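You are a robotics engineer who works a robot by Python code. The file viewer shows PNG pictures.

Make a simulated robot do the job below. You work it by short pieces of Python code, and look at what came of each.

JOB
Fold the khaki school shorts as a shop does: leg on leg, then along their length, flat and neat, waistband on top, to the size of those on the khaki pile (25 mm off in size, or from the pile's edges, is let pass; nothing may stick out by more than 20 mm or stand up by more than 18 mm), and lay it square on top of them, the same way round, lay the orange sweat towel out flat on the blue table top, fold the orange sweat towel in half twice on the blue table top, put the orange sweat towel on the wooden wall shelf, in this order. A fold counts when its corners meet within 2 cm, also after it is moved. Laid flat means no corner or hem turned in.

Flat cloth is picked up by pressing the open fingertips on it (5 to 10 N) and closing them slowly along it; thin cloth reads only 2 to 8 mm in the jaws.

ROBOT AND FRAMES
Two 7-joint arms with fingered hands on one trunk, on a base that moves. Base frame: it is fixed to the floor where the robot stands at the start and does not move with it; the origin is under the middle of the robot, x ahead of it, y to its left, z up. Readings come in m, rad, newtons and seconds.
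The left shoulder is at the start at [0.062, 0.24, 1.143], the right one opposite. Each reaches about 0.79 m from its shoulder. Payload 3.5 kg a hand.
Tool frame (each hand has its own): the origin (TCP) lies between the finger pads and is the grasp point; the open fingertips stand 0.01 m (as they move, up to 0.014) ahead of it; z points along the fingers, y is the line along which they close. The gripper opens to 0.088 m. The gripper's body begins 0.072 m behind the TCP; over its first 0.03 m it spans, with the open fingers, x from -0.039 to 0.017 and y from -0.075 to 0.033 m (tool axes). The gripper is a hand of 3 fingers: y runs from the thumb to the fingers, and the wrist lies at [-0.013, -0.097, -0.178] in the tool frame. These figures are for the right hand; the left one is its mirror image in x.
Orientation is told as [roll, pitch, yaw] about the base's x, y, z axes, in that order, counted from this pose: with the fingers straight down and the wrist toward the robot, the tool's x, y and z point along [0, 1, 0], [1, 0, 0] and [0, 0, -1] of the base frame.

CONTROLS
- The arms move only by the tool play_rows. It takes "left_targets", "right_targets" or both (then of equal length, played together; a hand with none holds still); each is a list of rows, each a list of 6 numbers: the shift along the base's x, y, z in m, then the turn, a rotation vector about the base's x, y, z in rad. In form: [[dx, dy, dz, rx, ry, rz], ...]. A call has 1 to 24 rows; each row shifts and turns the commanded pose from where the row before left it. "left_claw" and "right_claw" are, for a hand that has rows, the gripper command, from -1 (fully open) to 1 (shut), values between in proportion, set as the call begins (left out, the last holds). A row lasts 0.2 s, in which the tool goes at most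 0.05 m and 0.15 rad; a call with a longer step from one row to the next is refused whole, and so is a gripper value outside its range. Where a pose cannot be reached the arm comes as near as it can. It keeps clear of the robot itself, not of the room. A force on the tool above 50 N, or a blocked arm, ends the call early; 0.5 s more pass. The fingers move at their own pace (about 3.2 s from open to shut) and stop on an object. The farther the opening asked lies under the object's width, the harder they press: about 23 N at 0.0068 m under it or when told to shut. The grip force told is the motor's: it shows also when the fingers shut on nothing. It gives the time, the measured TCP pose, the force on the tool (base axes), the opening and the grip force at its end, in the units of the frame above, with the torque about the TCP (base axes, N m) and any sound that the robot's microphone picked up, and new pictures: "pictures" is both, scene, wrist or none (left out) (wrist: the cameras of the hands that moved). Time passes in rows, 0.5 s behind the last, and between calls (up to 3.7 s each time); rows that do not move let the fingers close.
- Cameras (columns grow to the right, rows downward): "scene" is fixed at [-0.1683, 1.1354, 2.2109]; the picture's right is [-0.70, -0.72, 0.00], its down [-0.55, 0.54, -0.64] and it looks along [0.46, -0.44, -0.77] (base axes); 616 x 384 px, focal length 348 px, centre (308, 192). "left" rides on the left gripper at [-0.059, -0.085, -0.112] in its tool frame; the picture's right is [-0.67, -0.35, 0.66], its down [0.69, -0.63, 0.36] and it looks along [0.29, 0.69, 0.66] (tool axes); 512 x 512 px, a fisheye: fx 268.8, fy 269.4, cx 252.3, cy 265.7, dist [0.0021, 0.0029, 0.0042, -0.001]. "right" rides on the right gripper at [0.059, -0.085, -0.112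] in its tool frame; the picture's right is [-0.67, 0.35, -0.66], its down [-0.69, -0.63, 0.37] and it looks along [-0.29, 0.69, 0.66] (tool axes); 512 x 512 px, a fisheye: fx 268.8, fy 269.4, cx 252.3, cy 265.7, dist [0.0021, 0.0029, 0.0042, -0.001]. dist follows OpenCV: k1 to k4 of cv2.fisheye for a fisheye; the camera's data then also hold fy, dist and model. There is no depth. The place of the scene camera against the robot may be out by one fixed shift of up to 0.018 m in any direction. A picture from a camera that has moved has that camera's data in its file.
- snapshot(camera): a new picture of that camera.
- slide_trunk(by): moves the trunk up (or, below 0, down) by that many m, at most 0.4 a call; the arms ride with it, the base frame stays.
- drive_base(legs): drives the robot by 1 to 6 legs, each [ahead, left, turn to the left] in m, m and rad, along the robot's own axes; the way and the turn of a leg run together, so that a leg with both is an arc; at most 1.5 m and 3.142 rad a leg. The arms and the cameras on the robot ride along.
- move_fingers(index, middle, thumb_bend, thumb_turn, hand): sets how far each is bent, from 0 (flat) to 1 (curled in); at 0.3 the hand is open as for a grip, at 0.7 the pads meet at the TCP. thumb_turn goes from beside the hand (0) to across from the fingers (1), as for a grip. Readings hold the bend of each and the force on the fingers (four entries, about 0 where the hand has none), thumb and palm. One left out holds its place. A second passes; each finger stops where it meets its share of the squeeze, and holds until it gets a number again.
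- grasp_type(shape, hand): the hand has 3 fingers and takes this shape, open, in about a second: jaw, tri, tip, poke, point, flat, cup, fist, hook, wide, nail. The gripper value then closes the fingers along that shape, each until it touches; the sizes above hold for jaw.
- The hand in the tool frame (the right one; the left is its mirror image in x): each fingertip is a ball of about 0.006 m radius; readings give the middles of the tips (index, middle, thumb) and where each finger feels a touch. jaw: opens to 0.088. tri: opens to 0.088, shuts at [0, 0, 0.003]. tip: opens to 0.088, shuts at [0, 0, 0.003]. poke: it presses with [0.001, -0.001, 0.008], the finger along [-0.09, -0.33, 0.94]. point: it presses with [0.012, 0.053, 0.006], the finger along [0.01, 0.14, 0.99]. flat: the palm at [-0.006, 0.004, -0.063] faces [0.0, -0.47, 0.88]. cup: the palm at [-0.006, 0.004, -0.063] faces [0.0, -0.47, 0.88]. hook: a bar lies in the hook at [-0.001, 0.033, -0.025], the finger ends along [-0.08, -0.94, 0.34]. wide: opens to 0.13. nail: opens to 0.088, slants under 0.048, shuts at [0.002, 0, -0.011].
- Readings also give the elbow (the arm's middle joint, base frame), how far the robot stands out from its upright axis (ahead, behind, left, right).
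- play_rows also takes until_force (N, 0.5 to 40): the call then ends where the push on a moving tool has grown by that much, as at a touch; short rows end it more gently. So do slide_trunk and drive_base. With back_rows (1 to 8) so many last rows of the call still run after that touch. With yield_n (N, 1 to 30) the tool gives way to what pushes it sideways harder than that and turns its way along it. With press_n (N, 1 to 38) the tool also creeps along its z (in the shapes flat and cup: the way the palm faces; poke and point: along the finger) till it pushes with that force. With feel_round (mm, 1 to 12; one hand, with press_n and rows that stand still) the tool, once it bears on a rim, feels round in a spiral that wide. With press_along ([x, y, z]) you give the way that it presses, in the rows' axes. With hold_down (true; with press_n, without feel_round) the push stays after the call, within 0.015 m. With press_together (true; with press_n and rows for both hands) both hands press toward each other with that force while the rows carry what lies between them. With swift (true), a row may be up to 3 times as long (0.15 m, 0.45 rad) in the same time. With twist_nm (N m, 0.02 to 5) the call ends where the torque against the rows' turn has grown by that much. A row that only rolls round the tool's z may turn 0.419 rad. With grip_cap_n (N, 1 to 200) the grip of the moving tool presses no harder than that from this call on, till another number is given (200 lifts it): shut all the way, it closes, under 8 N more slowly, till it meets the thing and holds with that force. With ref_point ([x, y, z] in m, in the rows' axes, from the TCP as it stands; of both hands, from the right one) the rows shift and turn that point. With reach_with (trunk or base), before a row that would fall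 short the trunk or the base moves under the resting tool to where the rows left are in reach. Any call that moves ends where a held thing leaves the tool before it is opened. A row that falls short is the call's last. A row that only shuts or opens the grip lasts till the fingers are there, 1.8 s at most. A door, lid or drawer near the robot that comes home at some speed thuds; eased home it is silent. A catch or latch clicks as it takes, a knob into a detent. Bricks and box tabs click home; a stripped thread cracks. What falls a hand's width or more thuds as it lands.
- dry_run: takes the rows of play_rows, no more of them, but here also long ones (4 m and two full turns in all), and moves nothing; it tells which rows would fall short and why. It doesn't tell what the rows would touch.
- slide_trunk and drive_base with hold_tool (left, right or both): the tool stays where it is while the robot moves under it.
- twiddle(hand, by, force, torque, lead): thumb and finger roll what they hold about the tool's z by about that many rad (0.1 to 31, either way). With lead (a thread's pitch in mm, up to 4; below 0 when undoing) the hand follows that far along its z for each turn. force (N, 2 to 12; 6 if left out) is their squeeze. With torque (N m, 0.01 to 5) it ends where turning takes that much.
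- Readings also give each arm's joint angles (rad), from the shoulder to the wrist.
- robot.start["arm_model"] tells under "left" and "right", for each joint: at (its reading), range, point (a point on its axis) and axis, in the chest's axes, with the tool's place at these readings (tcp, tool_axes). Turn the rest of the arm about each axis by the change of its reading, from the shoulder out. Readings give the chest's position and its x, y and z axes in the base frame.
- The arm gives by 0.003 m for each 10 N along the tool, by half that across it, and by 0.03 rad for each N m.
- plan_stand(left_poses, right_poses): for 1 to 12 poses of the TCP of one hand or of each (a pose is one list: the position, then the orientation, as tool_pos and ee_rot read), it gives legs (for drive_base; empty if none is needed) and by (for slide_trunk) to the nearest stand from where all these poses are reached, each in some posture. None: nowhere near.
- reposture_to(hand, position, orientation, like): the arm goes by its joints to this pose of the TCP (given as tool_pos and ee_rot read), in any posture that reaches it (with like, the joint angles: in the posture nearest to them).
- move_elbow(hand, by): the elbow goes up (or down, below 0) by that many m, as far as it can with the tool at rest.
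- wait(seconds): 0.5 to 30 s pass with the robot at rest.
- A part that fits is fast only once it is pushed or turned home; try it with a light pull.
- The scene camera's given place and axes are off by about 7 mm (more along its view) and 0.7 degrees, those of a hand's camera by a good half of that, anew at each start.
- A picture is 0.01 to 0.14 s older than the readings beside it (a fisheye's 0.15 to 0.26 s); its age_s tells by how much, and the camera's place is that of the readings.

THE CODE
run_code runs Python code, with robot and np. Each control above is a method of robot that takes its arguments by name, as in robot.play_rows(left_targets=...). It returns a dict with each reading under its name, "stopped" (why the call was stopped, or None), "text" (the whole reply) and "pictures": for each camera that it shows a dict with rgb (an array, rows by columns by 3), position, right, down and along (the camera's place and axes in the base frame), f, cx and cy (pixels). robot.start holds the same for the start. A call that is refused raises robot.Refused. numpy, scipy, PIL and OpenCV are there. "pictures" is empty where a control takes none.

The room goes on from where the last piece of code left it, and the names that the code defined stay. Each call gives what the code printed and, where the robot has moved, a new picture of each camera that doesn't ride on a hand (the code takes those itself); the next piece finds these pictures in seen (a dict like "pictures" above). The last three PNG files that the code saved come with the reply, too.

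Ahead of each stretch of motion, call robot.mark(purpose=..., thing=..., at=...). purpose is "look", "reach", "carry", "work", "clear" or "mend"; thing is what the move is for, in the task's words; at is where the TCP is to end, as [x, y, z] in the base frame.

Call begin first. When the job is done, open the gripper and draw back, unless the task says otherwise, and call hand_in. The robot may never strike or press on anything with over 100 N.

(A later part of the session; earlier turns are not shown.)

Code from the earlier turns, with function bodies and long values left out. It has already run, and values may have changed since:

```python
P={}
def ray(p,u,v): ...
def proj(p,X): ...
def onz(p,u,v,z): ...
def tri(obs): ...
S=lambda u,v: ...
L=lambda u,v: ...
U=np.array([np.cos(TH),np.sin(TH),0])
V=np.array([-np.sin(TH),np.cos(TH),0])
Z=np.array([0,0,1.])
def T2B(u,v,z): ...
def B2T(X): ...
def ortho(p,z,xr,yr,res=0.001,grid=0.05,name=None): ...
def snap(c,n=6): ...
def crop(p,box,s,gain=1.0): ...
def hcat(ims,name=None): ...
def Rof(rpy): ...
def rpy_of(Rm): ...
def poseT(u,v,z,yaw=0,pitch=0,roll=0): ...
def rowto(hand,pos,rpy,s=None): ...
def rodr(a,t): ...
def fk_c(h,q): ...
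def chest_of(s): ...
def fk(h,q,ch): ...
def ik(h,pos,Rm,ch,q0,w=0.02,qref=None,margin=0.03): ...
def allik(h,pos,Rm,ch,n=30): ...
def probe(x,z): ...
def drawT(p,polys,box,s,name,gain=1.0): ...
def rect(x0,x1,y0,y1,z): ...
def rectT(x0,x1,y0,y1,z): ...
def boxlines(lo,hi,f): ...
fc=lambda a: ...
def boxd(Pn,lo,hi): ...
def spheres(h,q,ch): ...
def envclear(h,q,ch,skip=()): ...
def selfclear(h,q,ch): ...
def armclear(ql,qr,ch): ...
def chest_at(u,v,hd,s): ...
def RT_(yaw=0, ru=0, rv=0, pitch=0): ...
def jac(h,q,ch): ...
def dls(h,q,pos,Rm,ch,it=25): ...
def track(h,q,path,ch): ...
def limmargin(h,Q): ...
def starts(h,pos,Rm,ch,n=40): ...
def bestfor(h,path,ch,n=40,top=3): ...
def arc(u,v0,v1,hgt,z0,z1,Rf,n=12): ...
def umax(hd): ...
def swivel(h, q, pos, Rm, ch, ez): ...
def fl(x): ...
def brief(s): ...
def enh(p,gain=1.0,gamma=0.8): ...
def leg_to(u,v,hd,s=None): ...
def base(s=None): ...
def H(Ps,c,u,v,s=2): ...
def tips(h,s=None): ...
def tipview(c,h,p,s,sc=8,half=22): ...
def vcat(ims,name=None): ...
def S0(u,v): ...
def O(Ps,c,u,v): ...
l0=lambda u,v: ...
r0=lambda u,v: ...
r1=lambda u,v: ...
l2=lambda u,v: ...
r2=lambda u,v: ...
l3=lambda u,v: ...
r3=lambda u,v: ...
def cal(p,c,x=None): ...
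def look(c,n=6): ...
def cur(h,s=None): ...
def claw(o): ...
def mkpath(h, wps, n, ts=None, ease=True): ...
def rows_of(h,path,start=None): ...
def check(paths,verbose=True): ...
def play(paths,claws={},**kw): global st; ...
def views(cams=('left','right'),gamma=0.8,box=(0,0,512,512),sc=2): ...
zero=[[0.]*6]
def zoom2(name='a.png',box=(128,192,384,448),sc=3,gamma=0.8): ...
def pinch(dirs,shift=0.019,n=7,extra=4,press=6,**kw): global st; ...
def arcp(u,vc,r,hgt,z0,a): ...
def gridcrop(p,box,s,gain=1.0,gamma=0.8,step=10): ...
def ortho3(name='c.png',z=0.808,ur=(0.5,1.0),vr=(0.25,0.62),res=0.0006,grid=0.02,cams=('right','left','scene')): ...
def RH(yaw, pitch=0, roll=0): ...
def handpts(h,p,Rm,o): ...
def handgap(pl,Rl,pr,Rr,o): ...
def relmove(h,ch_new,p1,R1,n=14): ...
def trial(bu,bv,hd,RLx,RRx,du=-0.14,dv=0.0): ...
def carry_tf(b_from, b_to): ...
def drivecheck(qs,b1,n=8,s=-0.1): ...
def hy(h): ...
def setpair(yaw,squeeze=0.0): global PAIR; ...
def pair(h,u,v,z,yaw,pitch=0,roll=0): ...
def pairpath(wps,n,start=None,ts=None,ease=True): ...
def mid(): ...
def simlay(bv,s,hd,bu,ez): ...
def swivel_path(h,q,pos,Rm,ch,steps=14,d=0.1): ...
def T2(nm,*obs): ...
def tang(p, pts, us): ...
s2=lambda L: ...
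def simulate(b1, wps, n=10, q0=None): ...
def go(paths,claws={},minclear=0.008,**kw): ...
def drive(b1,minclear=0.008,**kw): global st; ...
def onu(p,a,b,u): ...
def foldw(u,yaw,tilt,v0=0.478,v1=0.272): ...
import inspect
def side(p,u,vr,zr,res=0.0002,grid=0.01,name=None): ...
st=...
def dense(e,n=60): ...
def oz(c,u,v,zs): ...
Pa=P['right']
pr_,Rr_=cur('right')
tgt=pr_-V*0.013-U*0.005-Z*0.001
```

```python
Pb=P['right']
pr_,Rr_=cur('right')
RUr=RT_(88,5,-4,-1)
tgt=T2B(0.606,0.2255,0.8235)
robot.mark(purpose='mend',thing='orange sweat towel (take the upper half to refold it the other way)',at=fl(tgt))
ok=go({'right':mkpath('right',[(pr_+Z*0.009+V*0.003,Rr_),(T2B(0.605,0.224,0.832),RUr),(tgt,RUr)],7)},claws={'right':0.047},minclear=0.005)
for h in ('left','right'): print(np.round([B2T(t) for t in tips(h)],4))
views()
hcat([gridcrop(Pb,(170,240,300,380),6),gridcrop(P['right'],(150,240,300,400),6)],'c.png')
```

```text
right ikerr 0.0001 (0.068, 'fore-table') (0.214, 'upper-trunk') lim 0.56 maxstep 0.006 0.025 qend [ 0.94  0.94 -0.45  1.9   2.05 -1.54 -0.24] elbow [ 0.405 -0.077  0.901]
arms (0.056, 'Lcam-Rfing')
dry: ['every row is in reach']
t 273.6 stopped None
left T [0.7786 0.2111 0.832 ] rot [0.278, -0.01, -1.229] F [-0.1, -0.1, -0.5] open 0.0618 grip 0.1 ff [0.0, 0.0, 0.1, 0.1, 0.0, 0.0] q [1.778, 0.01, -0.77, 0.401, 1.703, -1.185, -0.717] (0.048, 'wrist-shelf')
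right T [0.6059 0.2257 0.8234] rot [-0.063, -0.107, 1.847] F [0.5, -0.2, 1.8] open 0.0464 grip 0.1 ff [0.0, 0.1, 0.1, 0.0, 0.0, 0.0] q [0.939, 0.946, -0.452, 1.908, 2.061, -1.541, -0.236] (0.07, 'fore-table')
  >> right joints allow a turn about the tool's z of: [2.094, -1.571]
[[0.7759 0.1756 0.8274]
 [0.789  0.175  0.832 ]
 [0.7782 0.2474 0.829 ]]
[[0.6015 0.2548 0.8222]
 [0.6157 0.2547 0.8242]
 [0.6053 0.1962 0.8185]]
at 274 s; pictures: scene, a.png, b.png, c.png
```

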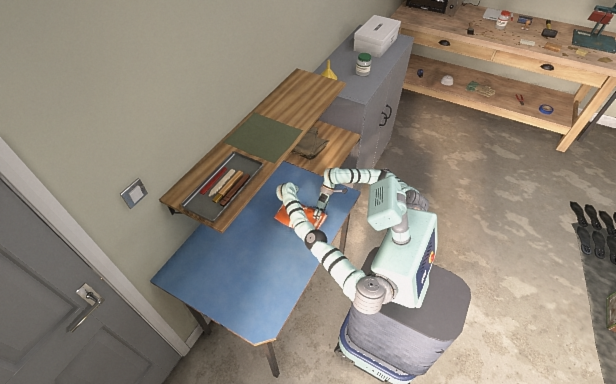

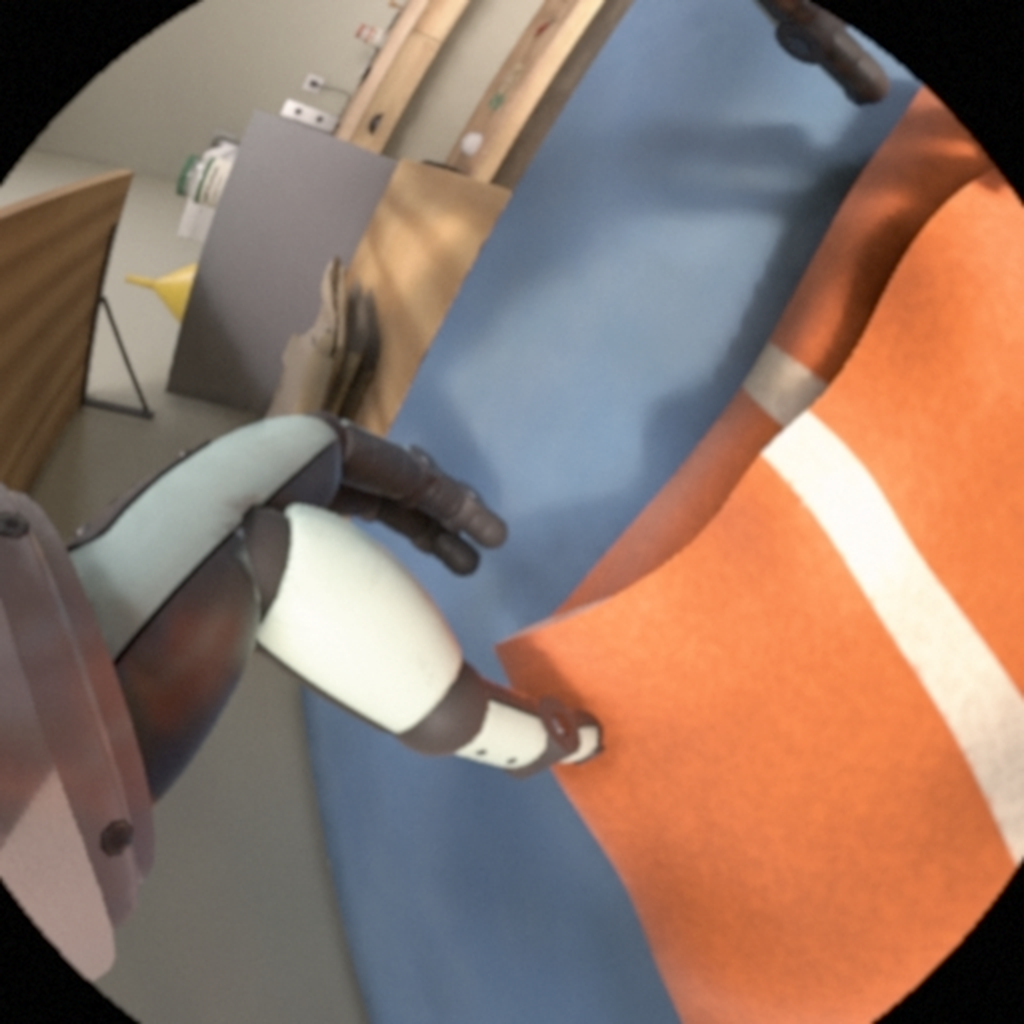

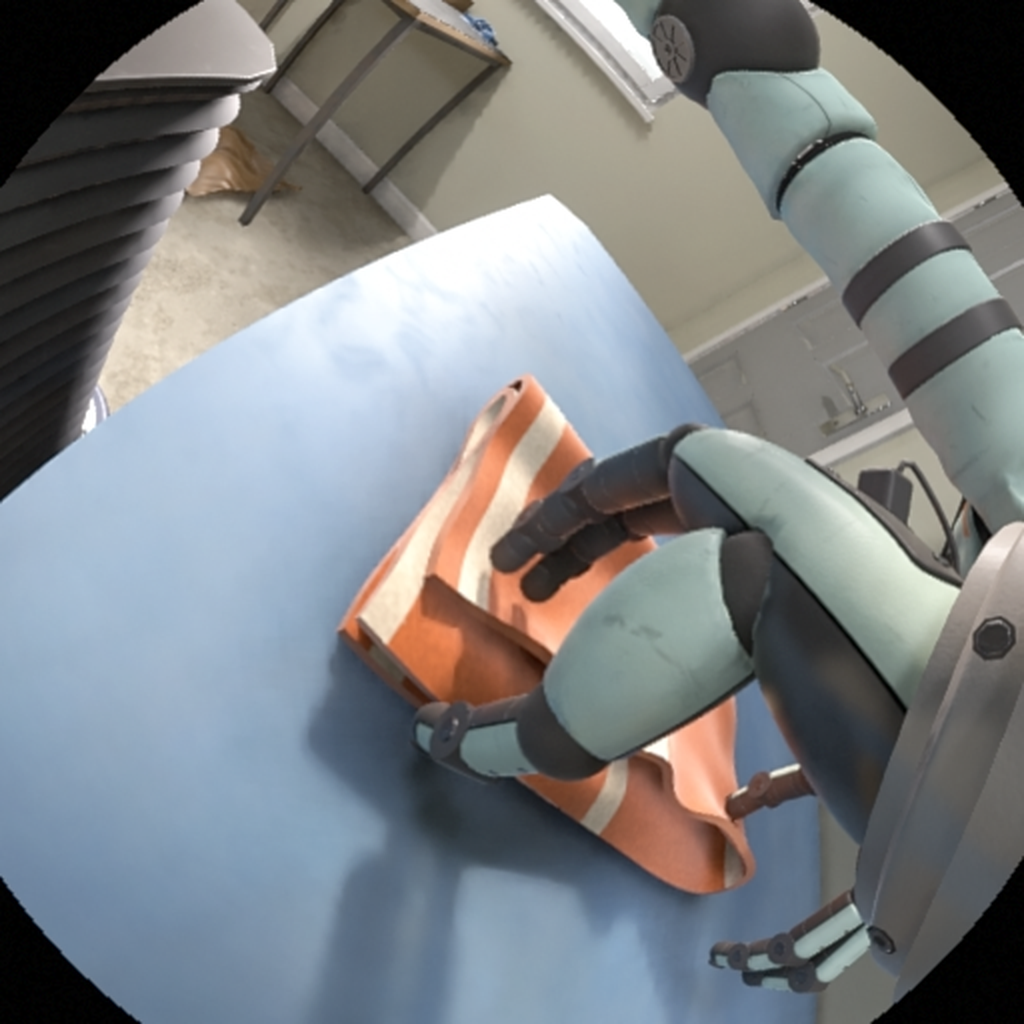

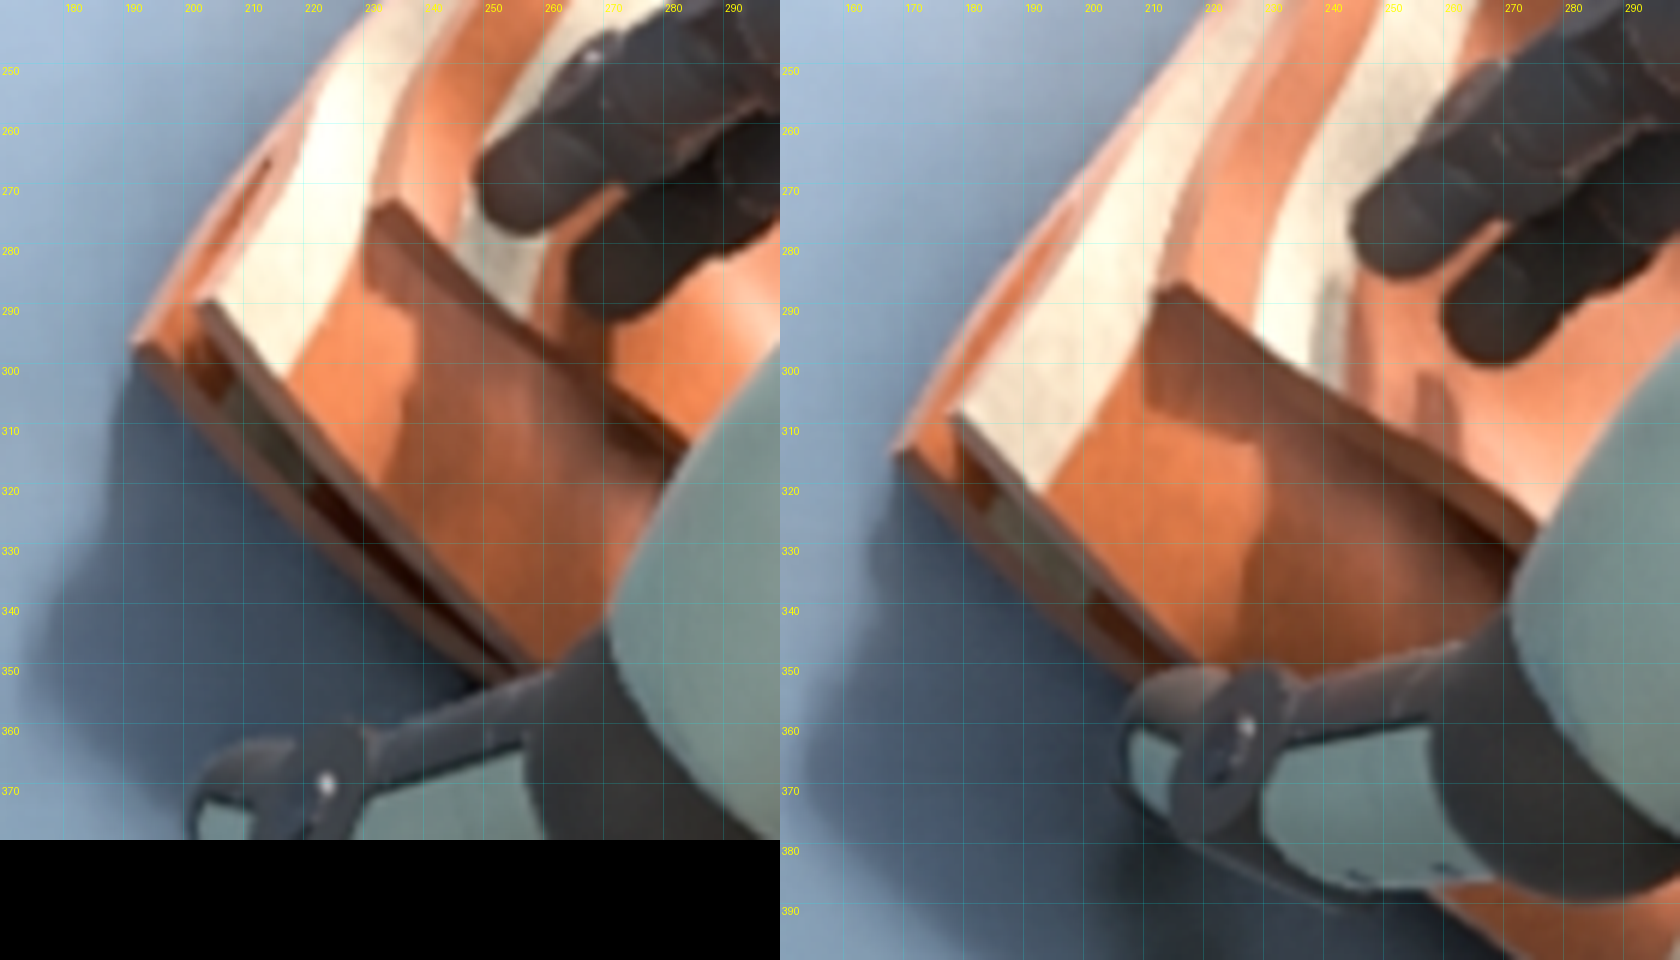

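```python
Pc=P['right']
print(B2T(Pb['position']),B2T(Pc['position']))
for nm,a,b in (('L1',(193,297),(170.3,314)),('L3',(204.5,289),(179,308)),('L4',(235,273),(217,286.5)),('L2',(206,307),(184,325))):
    X,e=tri([(Pb,*a),(Pc,*b)]); print(nm,np.round(B2T(X),4),np.round(e,4))
oz('right',170.3,314,(0.804,)); oz('right',179,308,(0.808,0.812,0.816)); oz('right',217,286.5,(0.82,0.824,0.828))
oz('right',219,350,(0.808,0.812,0.816)); oz('right',209,352,(0.804,))
X=T2('L3 mid stripe far',H(P,'left',743,391),H(P,'right',600,836))
X=T2('L3 mid stripe near',H(P,'left',770,343),H(P,'right',583,824))
X=T2('L4 mid stripe far',H(P,'left',762,453),H(P,'right',668,760))
X=T2('crease end',H(P,'left',497,647),H(P,'right',753,868))
hcat([ortho(enh(P[c]),0.815,(0.54,0.86),(0.17,0.40),res=0.0004,grid=0.02) for c in ('right','left')]+[gridcrop(P['right'],(280,350,400,470),6)],'c.png')
```

```text
[0.5312 0.1282 0.9263] [0.54   0.1373 0.9188]
L1 [0.5841 0.2246 0.7802] [0.0001 0.0001]
L3 [0.5711 0.2021 0.8254] [0.0009 0.0009]
L4 [0.6111 0.2844 0.7644] [0.0004 0.0004]
L2 [0.5898 0.2161 0.7946] [0.0002 0.0002]
right (170.3, 314) [(np.float64(0.5765), np.float64(0.2095), np.float64(0.804))]
right (179, 308) [(np.float64(0.5776), np.float64(0.2133), np.float64(0.808)), (np.float64(0.5762), np.float64(0.2105), np.float64(0.812)), (np.float64(0.5749), np.float64(0.2078), np.float64(0.816))]
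right (217, 286.5) [(np.float64(0.5855), np.float64(0.2318), np.float64(0.82)), (np.float64(0.5837), np.float64(0.2279), np.float64(0.824)), (np.float64(0.5819), np.float64(0.2241), np.float64(0.828))]
right (219, 350) [(np.float64(0.6095), np.float64(0.2095), np.float64(0.808)), (np.float64(0.607), np.float64(0.2069), np.float64(0.812)), (np.float64(0.6045), np.float64(0.2043), np.float64(0.816))]
right (209, 352) [(np.float64(0.6065), np.float64(0.2069), np.float64(0.804))]
L3 mid stripe far [0.695 0.204 0.808] [0.0011 0.0011]
L3 mid stripe near [0.681 0.204 0.809] [0.0006 0.0006]
L4 mid stripe far [0.701 0.235 0.829] [0.0017 0.0017]
crease end [0.783 0.215 0.836] [0.0027 0.0027]
at 274 s; pictures: c.png
```

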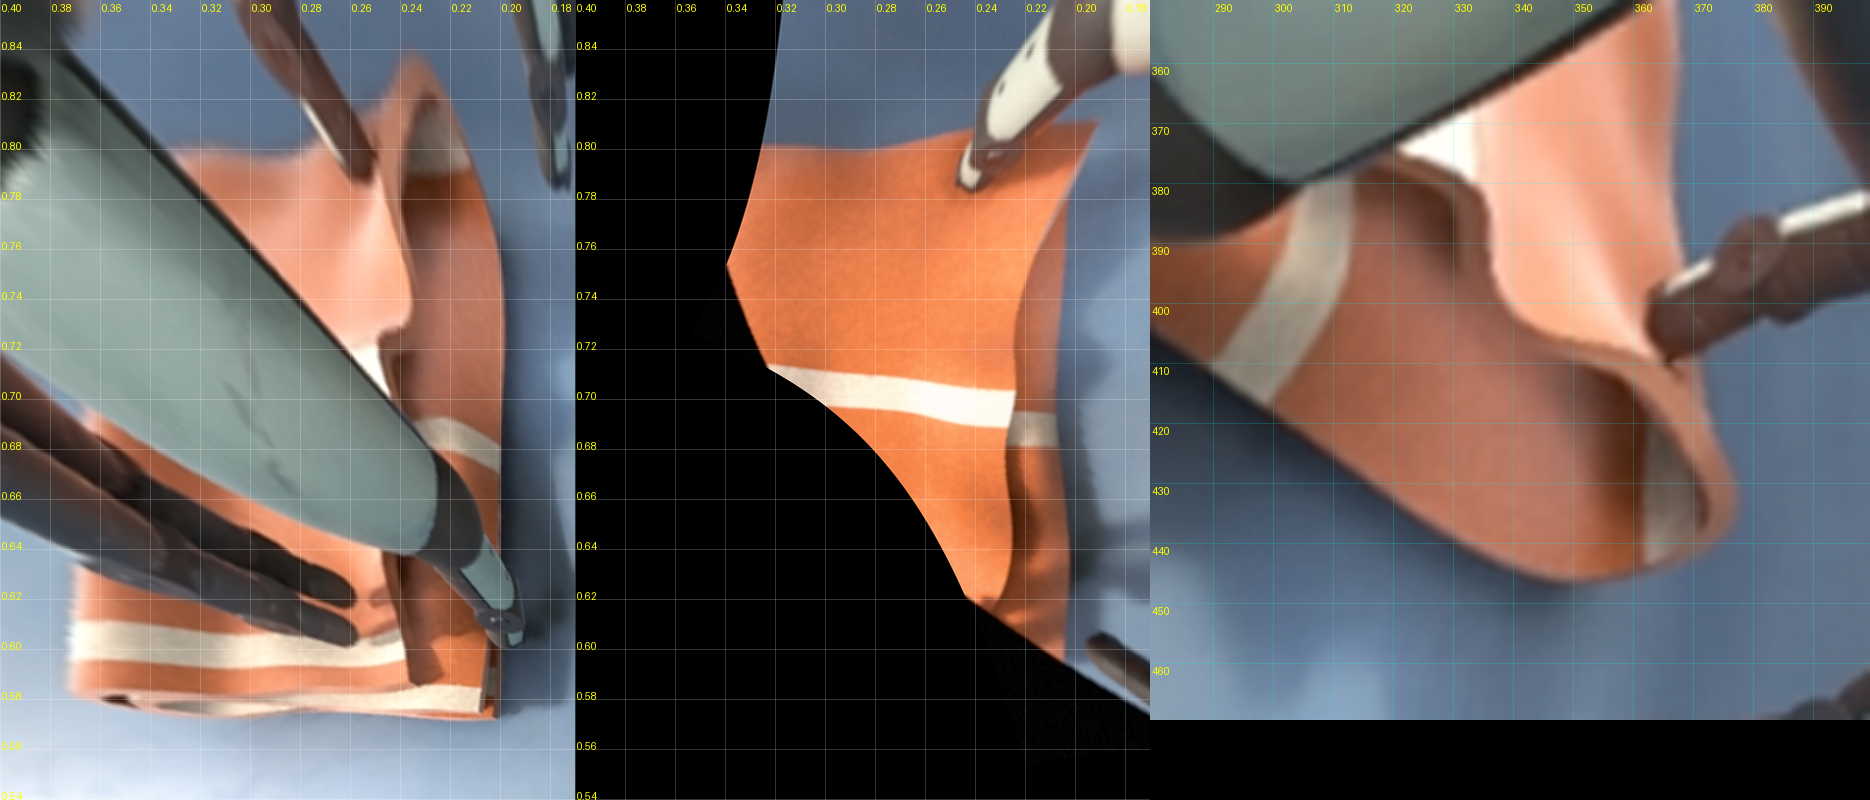

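```python
def tipsat(h,p,R):
    p0,R0=cur(h); return np.array([p+R@(R0.T@(t-p0)) for t in tips(h)])
for pit in (-8,8):
    R=RT_(61,0,-2,pit); print(pit,np.round([B2T(t) for t in tipsat('right',T2B(0.585,0.227,0.82),R)],4))
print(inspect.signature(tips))
```

```text
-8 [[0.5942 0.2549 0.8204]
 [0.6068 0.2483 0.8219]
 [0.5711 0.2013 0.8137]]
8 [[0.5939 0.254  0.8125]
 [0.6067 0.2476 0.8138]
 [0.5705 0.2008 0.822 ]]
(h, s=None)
at 274 s; pictures: none, as the robot has not moved
```

```python
pr_,Rr_=cur('right')
RDr=RT_(61,0,-1,-10)
tgt=T2B(0.5845,0.2255,0.8190)
print(np.round([B2T(t) for t in tipsat('right',tgt,RDr)],4))
path=mkpath('right',[(pr_+Z*0.008-V*0.001,Rr_),(T2B(0.5855,0.2255,0.830),RT_(64,0,-1,-9)),(tgt,RDr)],9,ts=[0.17,0.72,1.0])
ok=go({'right':path},claws={'right':0.052},minclear=0.005)
for h in ('left','right'): print(np.round([B2T(t) for t in tips(h)],4))
views()
gridcrop(P['right'],(150,230,330,410),5).save('c.png')
```

```text
[[0.5937 0.2534 0.8203]
 [0.6063 0.2467 0.8216]
 [0.5706 0.2    0.8119]]
right ikerr 0.0003 (0.067, 'hand-table') (0.207, 'cam-trunk') lim 0.33 maxstep 0.008 0.112 qend [ 0.74  1.   -0.39  2.18  1.61 -1.29  0.27] elbow [ 0.359 -0.103  0.887]
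arms (0.055, 'Lcam-Rfing')
dry: ['every row is in reach']
t 275.9 stopped None
left T [0.7783 0.2109 0.8321] rot [0.278, -0.01, -1.229] F [-0.2, 0.6, -0.3] open 0.0618 grip 0.1 ff [0.1, 0.1, 0.1, 0.0, 0.0, 0.1] q [1.782, 0.005, -0.768, 0.391, 1.705, -1.183, -0.723] (0.048, 'wrist-shelf')
right T [0.5842 0.2249 0.8192] rot [-0.016, -0.178, 1.37] F [-0.1, 1.0, 3.3] open 0.0513 grip 0.1 ff [0.0, 0.1, 0.1, 0.1, 0.0, 0.0] q [0.74, 1.007, -0.377, 2.19, 1.621, -1.306, 0.278] (0.069, 'hand-table')
  >> right joints allow a turn about the tool's z of: [1.396, -4.538]
[[0.7757 0.1753 0.8275]
 [0.7887 0.1748 0.8321]
 [0.778  0.2472 0.8291]]
[[0.5952 0.2558 0.8224]
 [0.6078 0.2488 0.822 ]
 [0.5691 0.197  0.8113]]
at 276 s; pictures: scene, a.png, b.png, c.png
```

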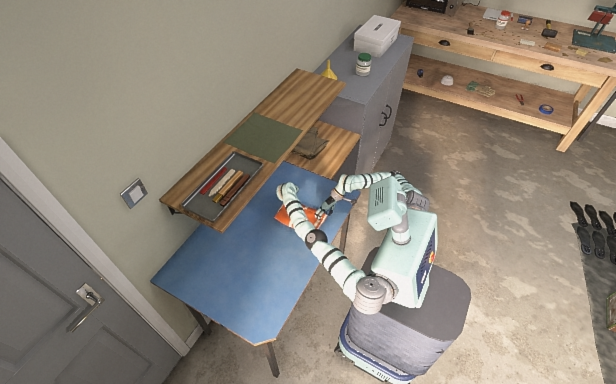

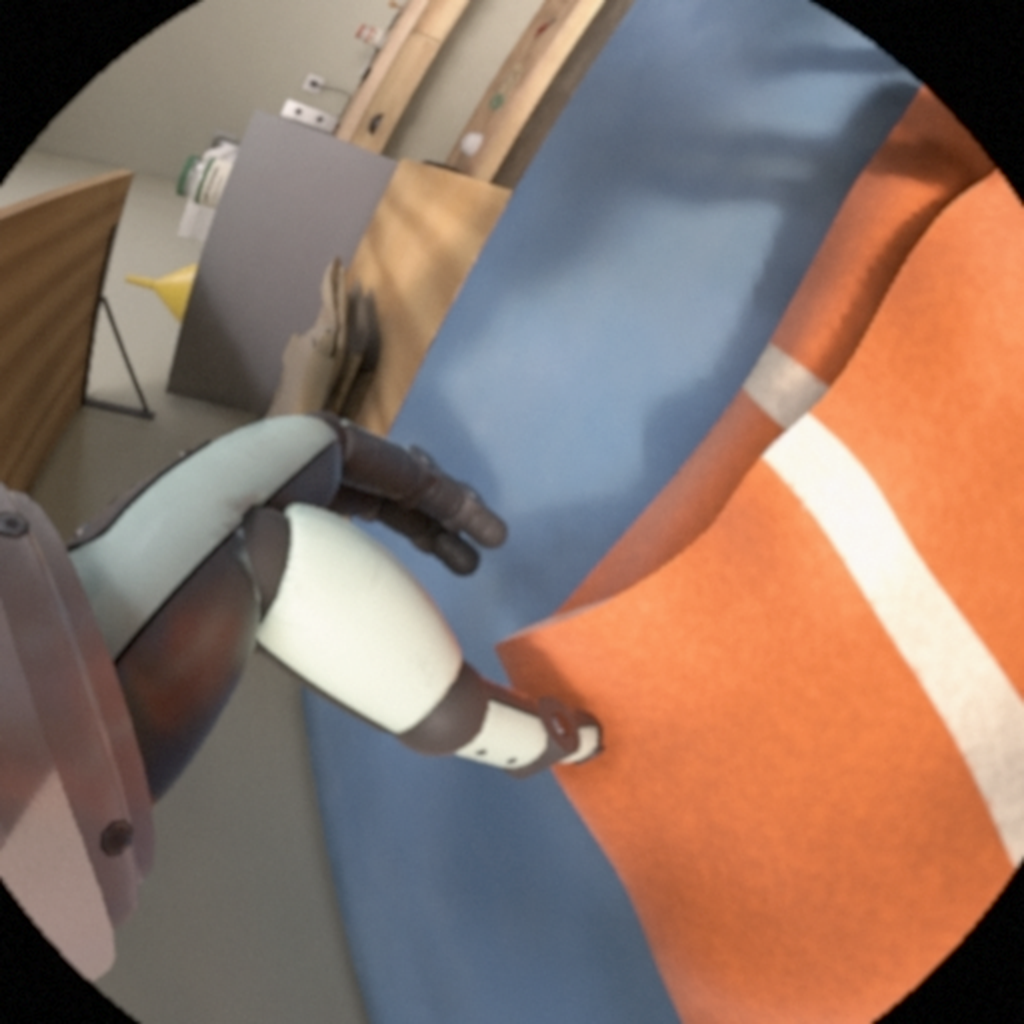

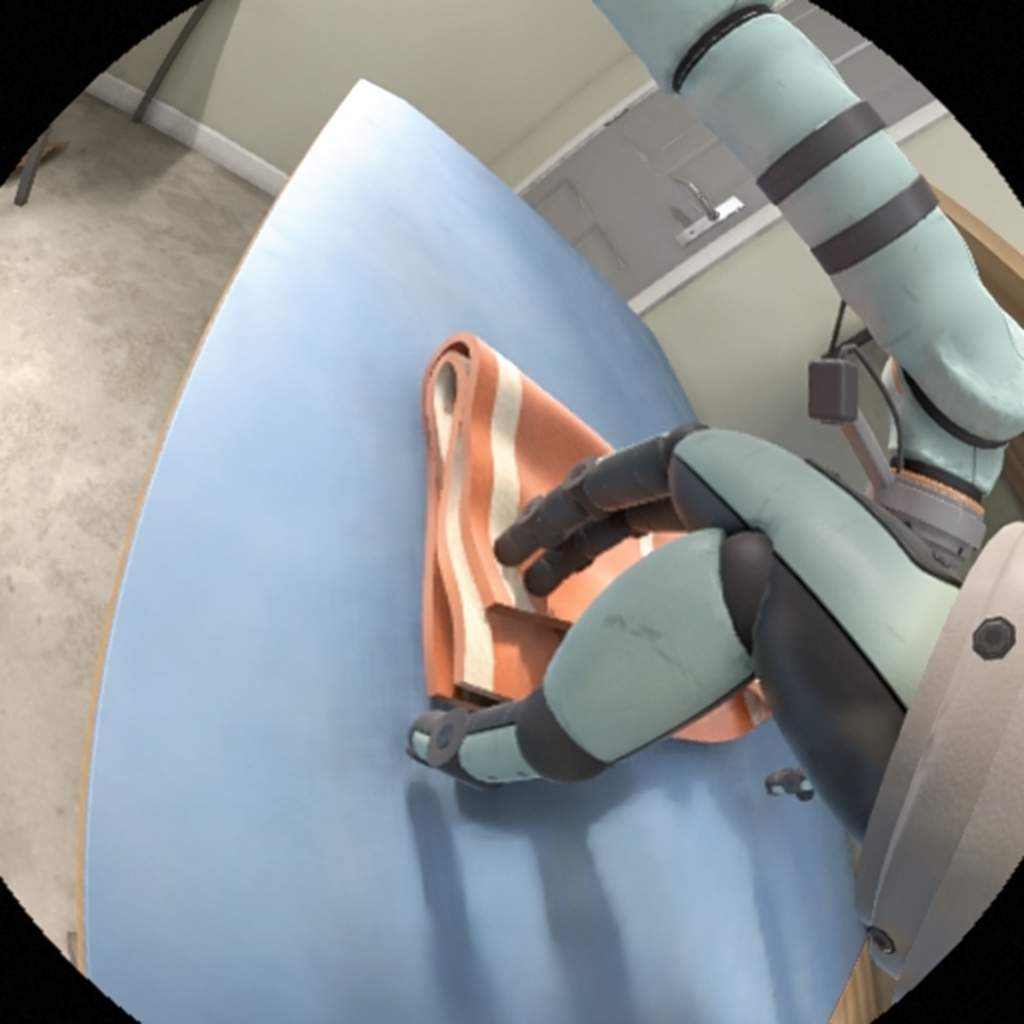

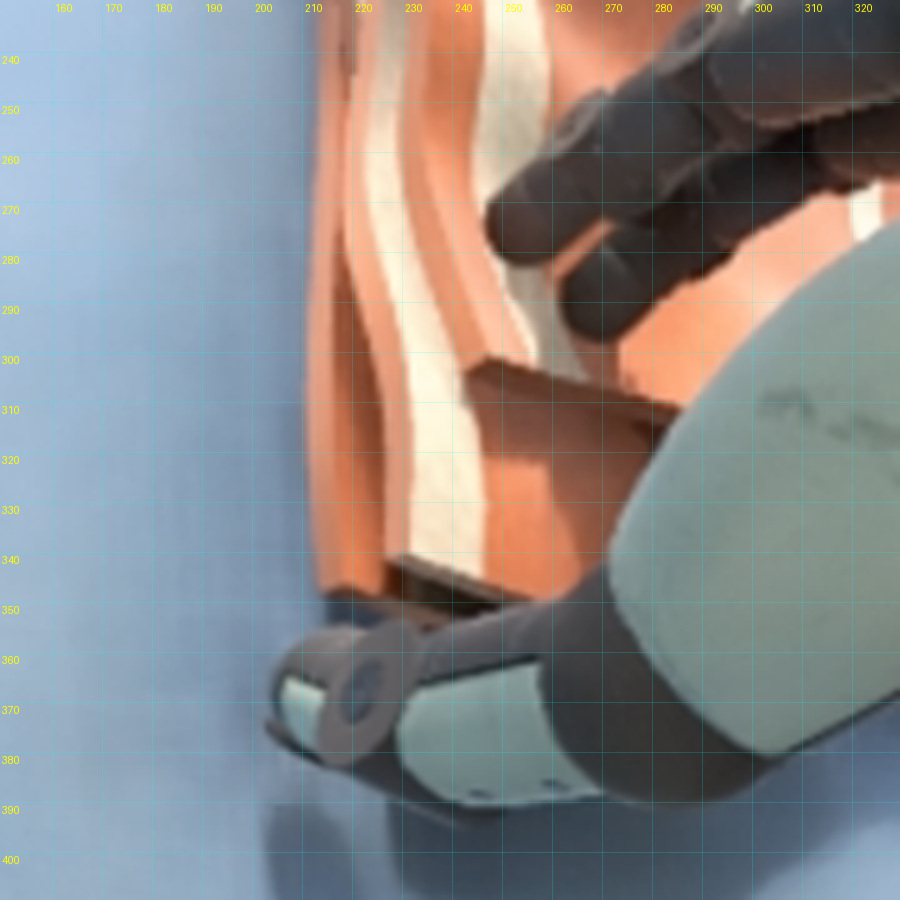

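```python
Pd=P['right']
print(B2T(Pd['position']))
for nm,a,b,c in (('L1',(193,297),(170.3,314),(216.5,347.5)),('L3',(204.5,289),(179,308),(231,340)),('L4',(235,273),(217,286.5),(248,300.5))):
    for Q,q in ((Pb,a),(Pc,b)):
        X,e=tri([(Q,*q),(Pd,*c)]); print(nm,np.round(B2T(X),4),np.round(e,4))
oz('right',216.5,347.5,(0.804,)); oz('right',231,340,(0.812,0.816,0.82)); oz('right',248,300.5,(0.82,0.824,0.828))
side(enh(Pd),0.5765,(0.19,0.37),(0.79,0.86),res=0.00012,name='a.png')
```

```text
[0.4862 0.1679 0.911 ]
L1 [0.5758 0.2097 0.8045] [0.001 0.001]
L1 [0.5769 0.2104 0.8037] [0.0006 0.0006]
L3 [0.5741 0.2096 0.8179] [0.0011 0.0011]
L3 [0.5758 0.2099 0.8158] [0.0017 0.0017]
L4 [0.5837 0.2312 0.8226] [0.0024 0.0024]
L4 [0.5859 0.2329 0.8213] [0.0018 0.0018]
right (216.5, 347.5) [(np.float64(0.5772), np.float64(0.2108), np.float64(0.804))]
right (231, 340) [(np.float64(0.5808), np.float64(0.2134), np.float64(0.812)), (np.float64(0.577), np.float64(0.2115), np.float64(0.816)), (np.float64(0.5731), np.float64(0.2097), np.float64(0.82))]
right (248, 300.5) [(np.float64(0.5891), np.float64(0.236), np.float64(0.82)), (np.float64(0.5846), np.float64(0.233), np.float64(0.824)), (np.float64(0.5801), np.float64(0.23), np.float64(0.828))]
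at 276 s; pictures: a.png
```

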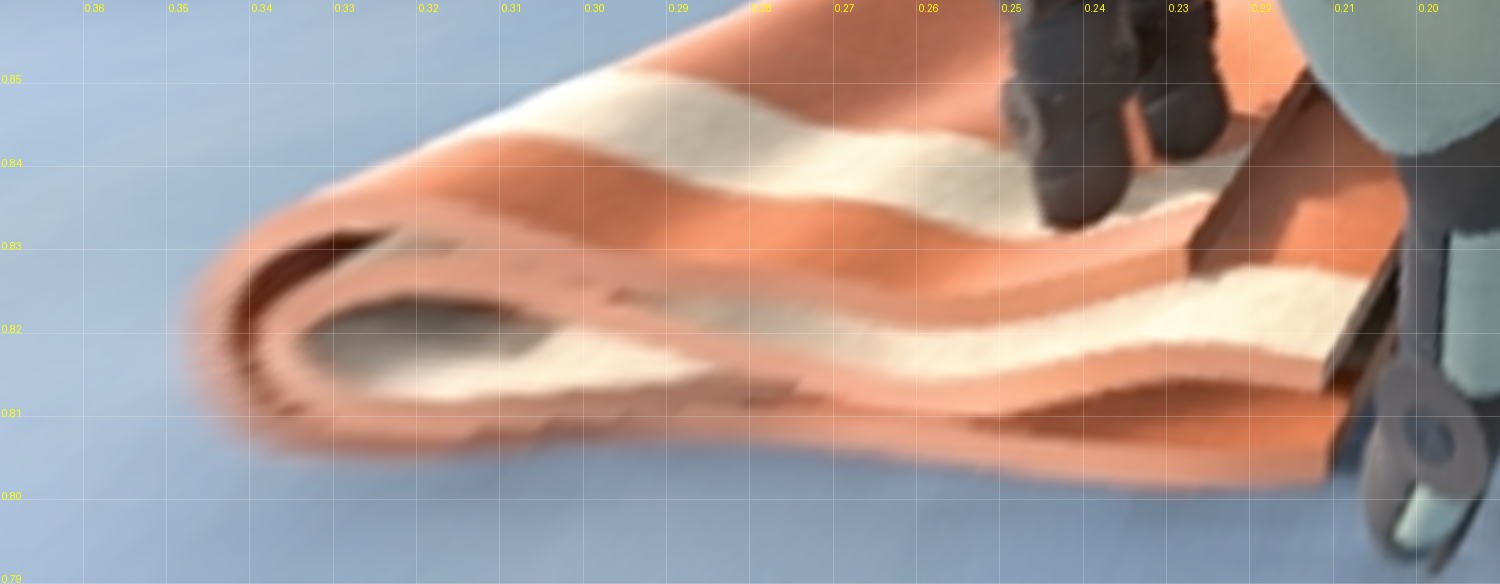

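```python
pr_,Rr_=cur('right'); pl_,Rl_=cur('left')
yr=Rr_[:,1]; yl=Rl_[:,1]
rr=[fl(yr*0.0215/8+Z*0.0001)+[0,0,0]]*8+zero*6
rl=[fl(-yl*0.028/10-Z*0.0012)+[0,0,0]]*3+[fl(-yl*0.028/10)+[0,0,0]]*7+zero*4
st=robot.play_rows(left_targets=rl,right_targets=rr,left_claw=1.0,right_claw=1.0,grip_cap_n=12); brief(st)
for h in ('left','right'): print(np.round([B2T(t) for t in tips(h)],4))
views()
side(enh(P['right']),0.5765,(0.19,0.37),(0.79,0.86),res=0.00012,name='c.png')
```

```text
t 279.0 stopped None
left T [0.7762 0.2392 0.8292] rot [0.278, -0.01, -1.229] F [-0.5, 1.5, 0.5] open 0.0 grip 12.1 ff [0.0, 0.0, 0.1, 0.1, 0.0, 0.0] q [1.669, 0.145, -0.796, 0.682, 1.67, -1.232, -0.581] (0.051, 'wrist-shelf')
right T [0.5944 0.2443 0.824 ] rot [-0.016, -0.178, 1.372] F [0.2, 1.0, 2.6] open 0.0 grip 11.7 ff [0.0, 0.0, 0.0, 0.0, 0.0, 0.0] q [0.817, 0.962, -0.429, 2.157, 1.595, -1.328, 0.325] (0.068, 'fore-table')
  >> left_mean force: [-0.32, 1.42, 0.74]
  >> right_mean force: [0.7, 0.99, 2.66]
  >> left joints allow a turn about the tool's z of: [0.175, -1.92]
  >> right joints allow a turn about the tool's z of: [1.396, -4.538]
[[0.7744 0.2376 0.8241]
 [0.783  0.2395 0.827 ]
 [0.778  0.2488 0.8261]]
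[[0.5937 0.2493 0.8212]
 [0.6064 0.2438 0.8215]
 [0.5898 0.2342 0.8191]]
at 279 s; pictures: scene, a.png, b.png, c.png
```

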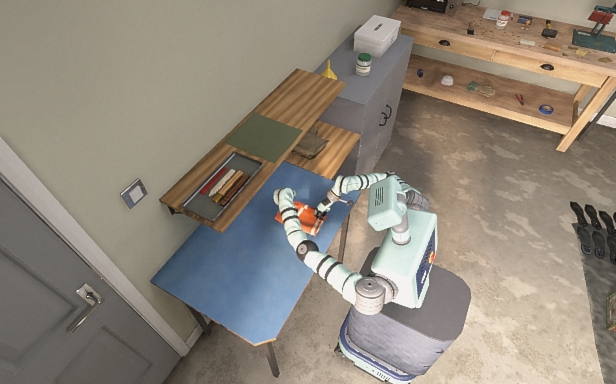

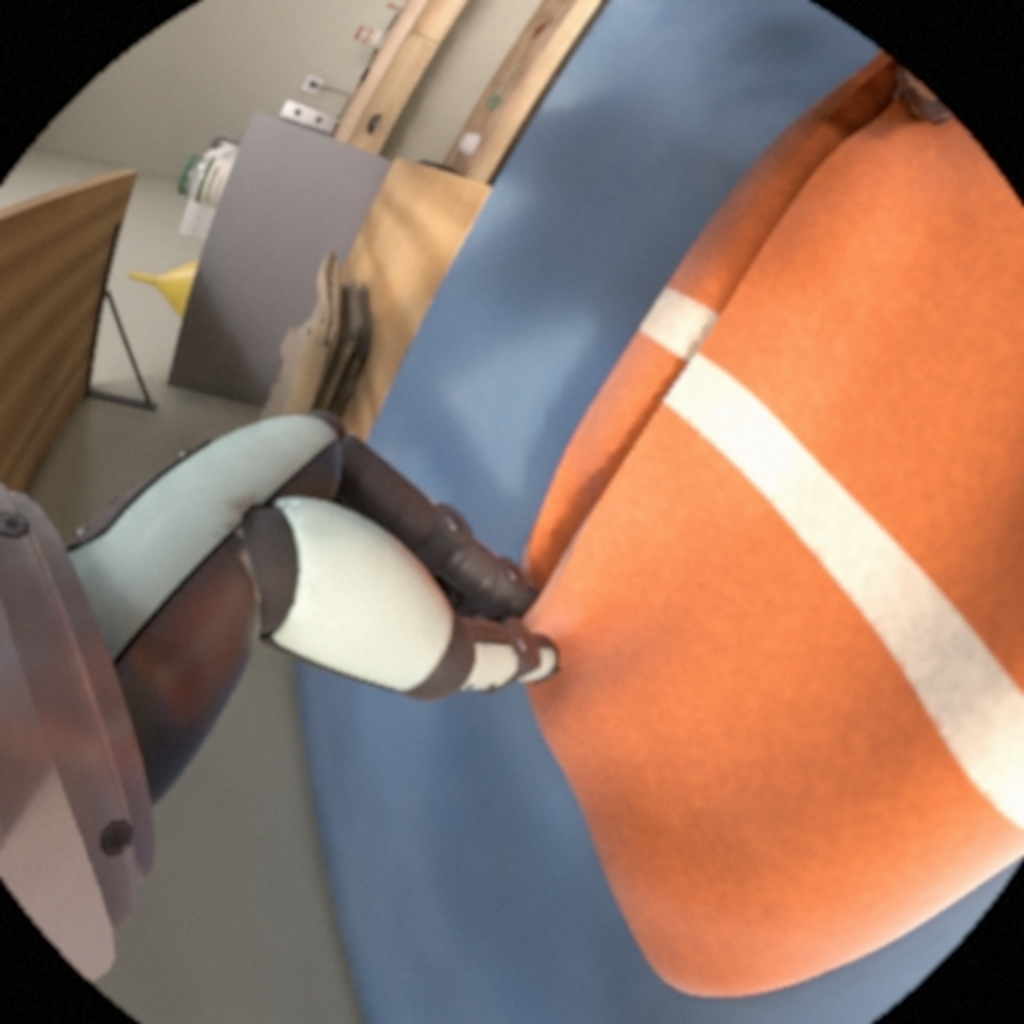

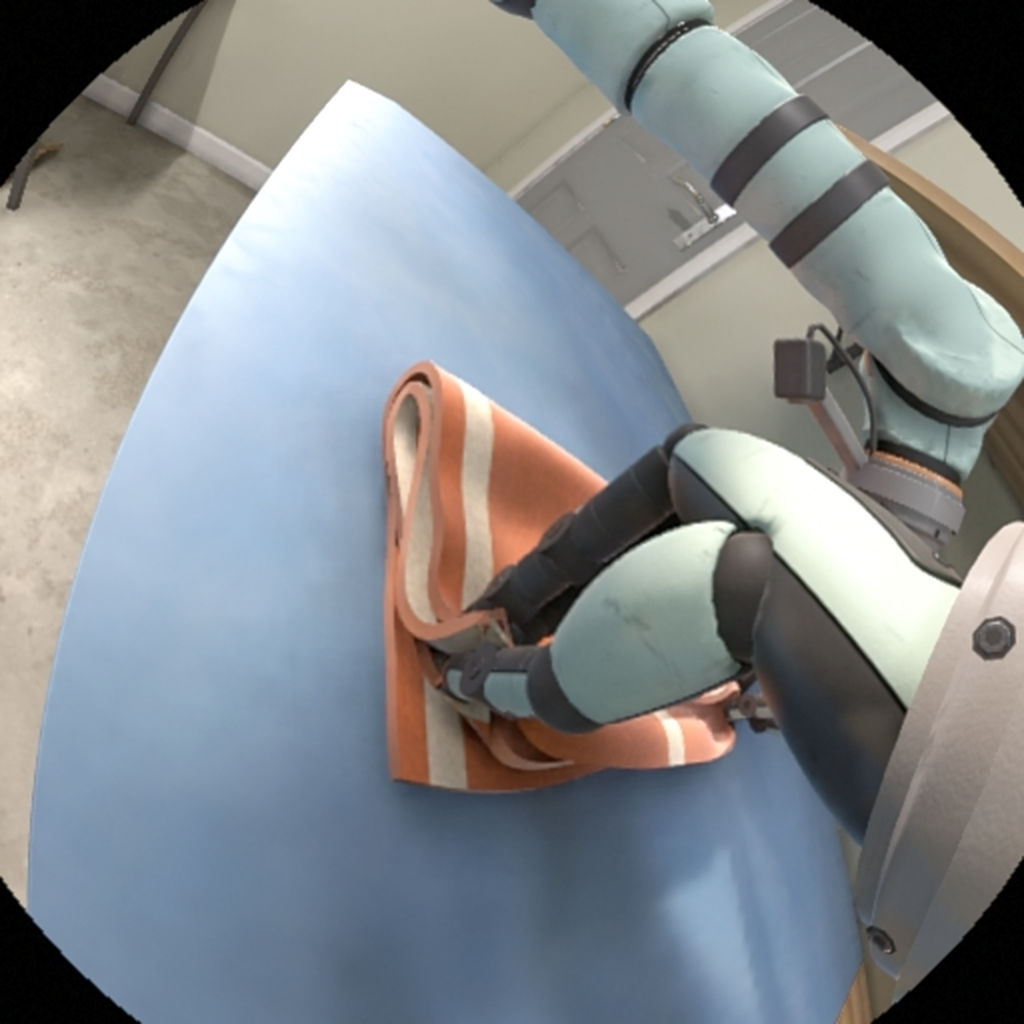

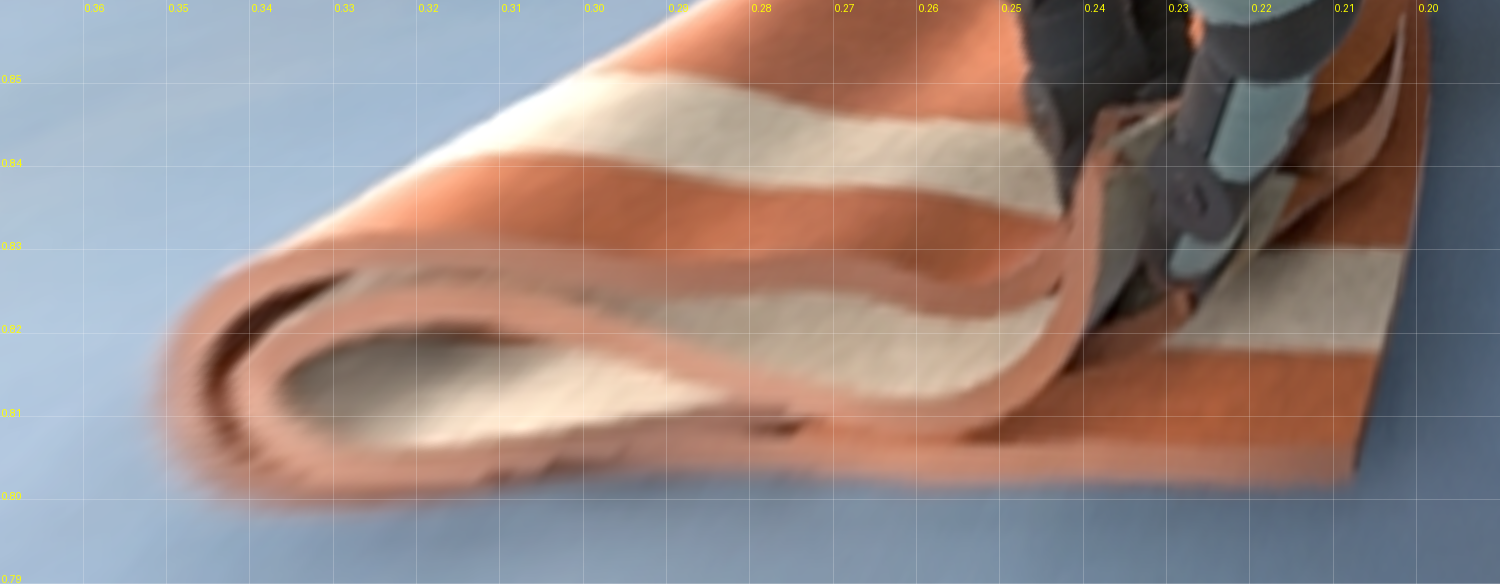

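```python
pr_,Rr_=cur('right'); pl_,Rl_=cur('left')
RDr2=RT_(66,0,-1,-4)
paths={'left':mkpath('left',[(pl_+Z*0.016+V*0.006,Rl_),(pl_+Z*0.030+V*0.022,Rl_)],5),
       'right':mkpath('right',[(pr_+Z*0.018+V*0.006,Rr_),(pr_+Z*0.034+V*0.020,RDr2)],5)}
robot.mark(purpose='mend',thing='orange sweat towel (open the second fold)',at=fl(T2B(0.598,0.45,0.825)))
ok=go(paths)
views()
side(enh(P['right']),0.5765,(0.19,0.37),(0.79,0.88),res=0.00012,name='c.png')
```

```text
left ikerr 0.0002 (0.027, 'wrist-shelf') (0.117, 'upper-trunk') lim 0.55 maxstep 0.009 0.000 qend [ 1.66  0.24 -0.78  0.81  1.71 -1.31 -0.5 ] elbow [0.519 0.542 0.992]
right ikerr 0.0002 (0.071, 'fore-table') (0.204, 'cam-trunk') lim 0.36 maxstep 0.012 0.048 qend [ 1.05  0.95 -0.54  2.1   1.75 -1.49  0.42] elbow [ 0.423 -0.071  0.922]
arms (0.057, 'Lcam-Rfing')
dry: ['every row is in reach']
t 280.4 stopped None
left T [0.7761 0.2618 0.8593] rot [0.279, -0.012, -1.229] F [-1.3, -1.3, -0.5] open 0.0 grip 12.0 ff [0.0, 0.0, 0.0, 0.1, 0.1, 0.0] q [1.674, 0.255, -0.824, 0.829, 1.731, -1.297, -0.489] (0.026, 'wrist-shelf')
right T [0.5948 0.2644 0.8575] rot [-0.017, -0.077, 1.454] F [0.2, -0.2, -0.1] open 0.0 grip 12.1 ff [0.0, 0.0, 0.1, 0.0, 0.0, 0.1] q [1.044, 0.956, -0.527, 2.114, 1.756, -1.492, 0.422] (0.085, 'fore-table')
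  >> left joints allow a turn about the tool's z of: [0.175, -1.571]
  >> right joints allow a turn about the tool's z of: [1.571, -1.571]
at 280 s; pictures: scene, a.png, b.png, c.png
```

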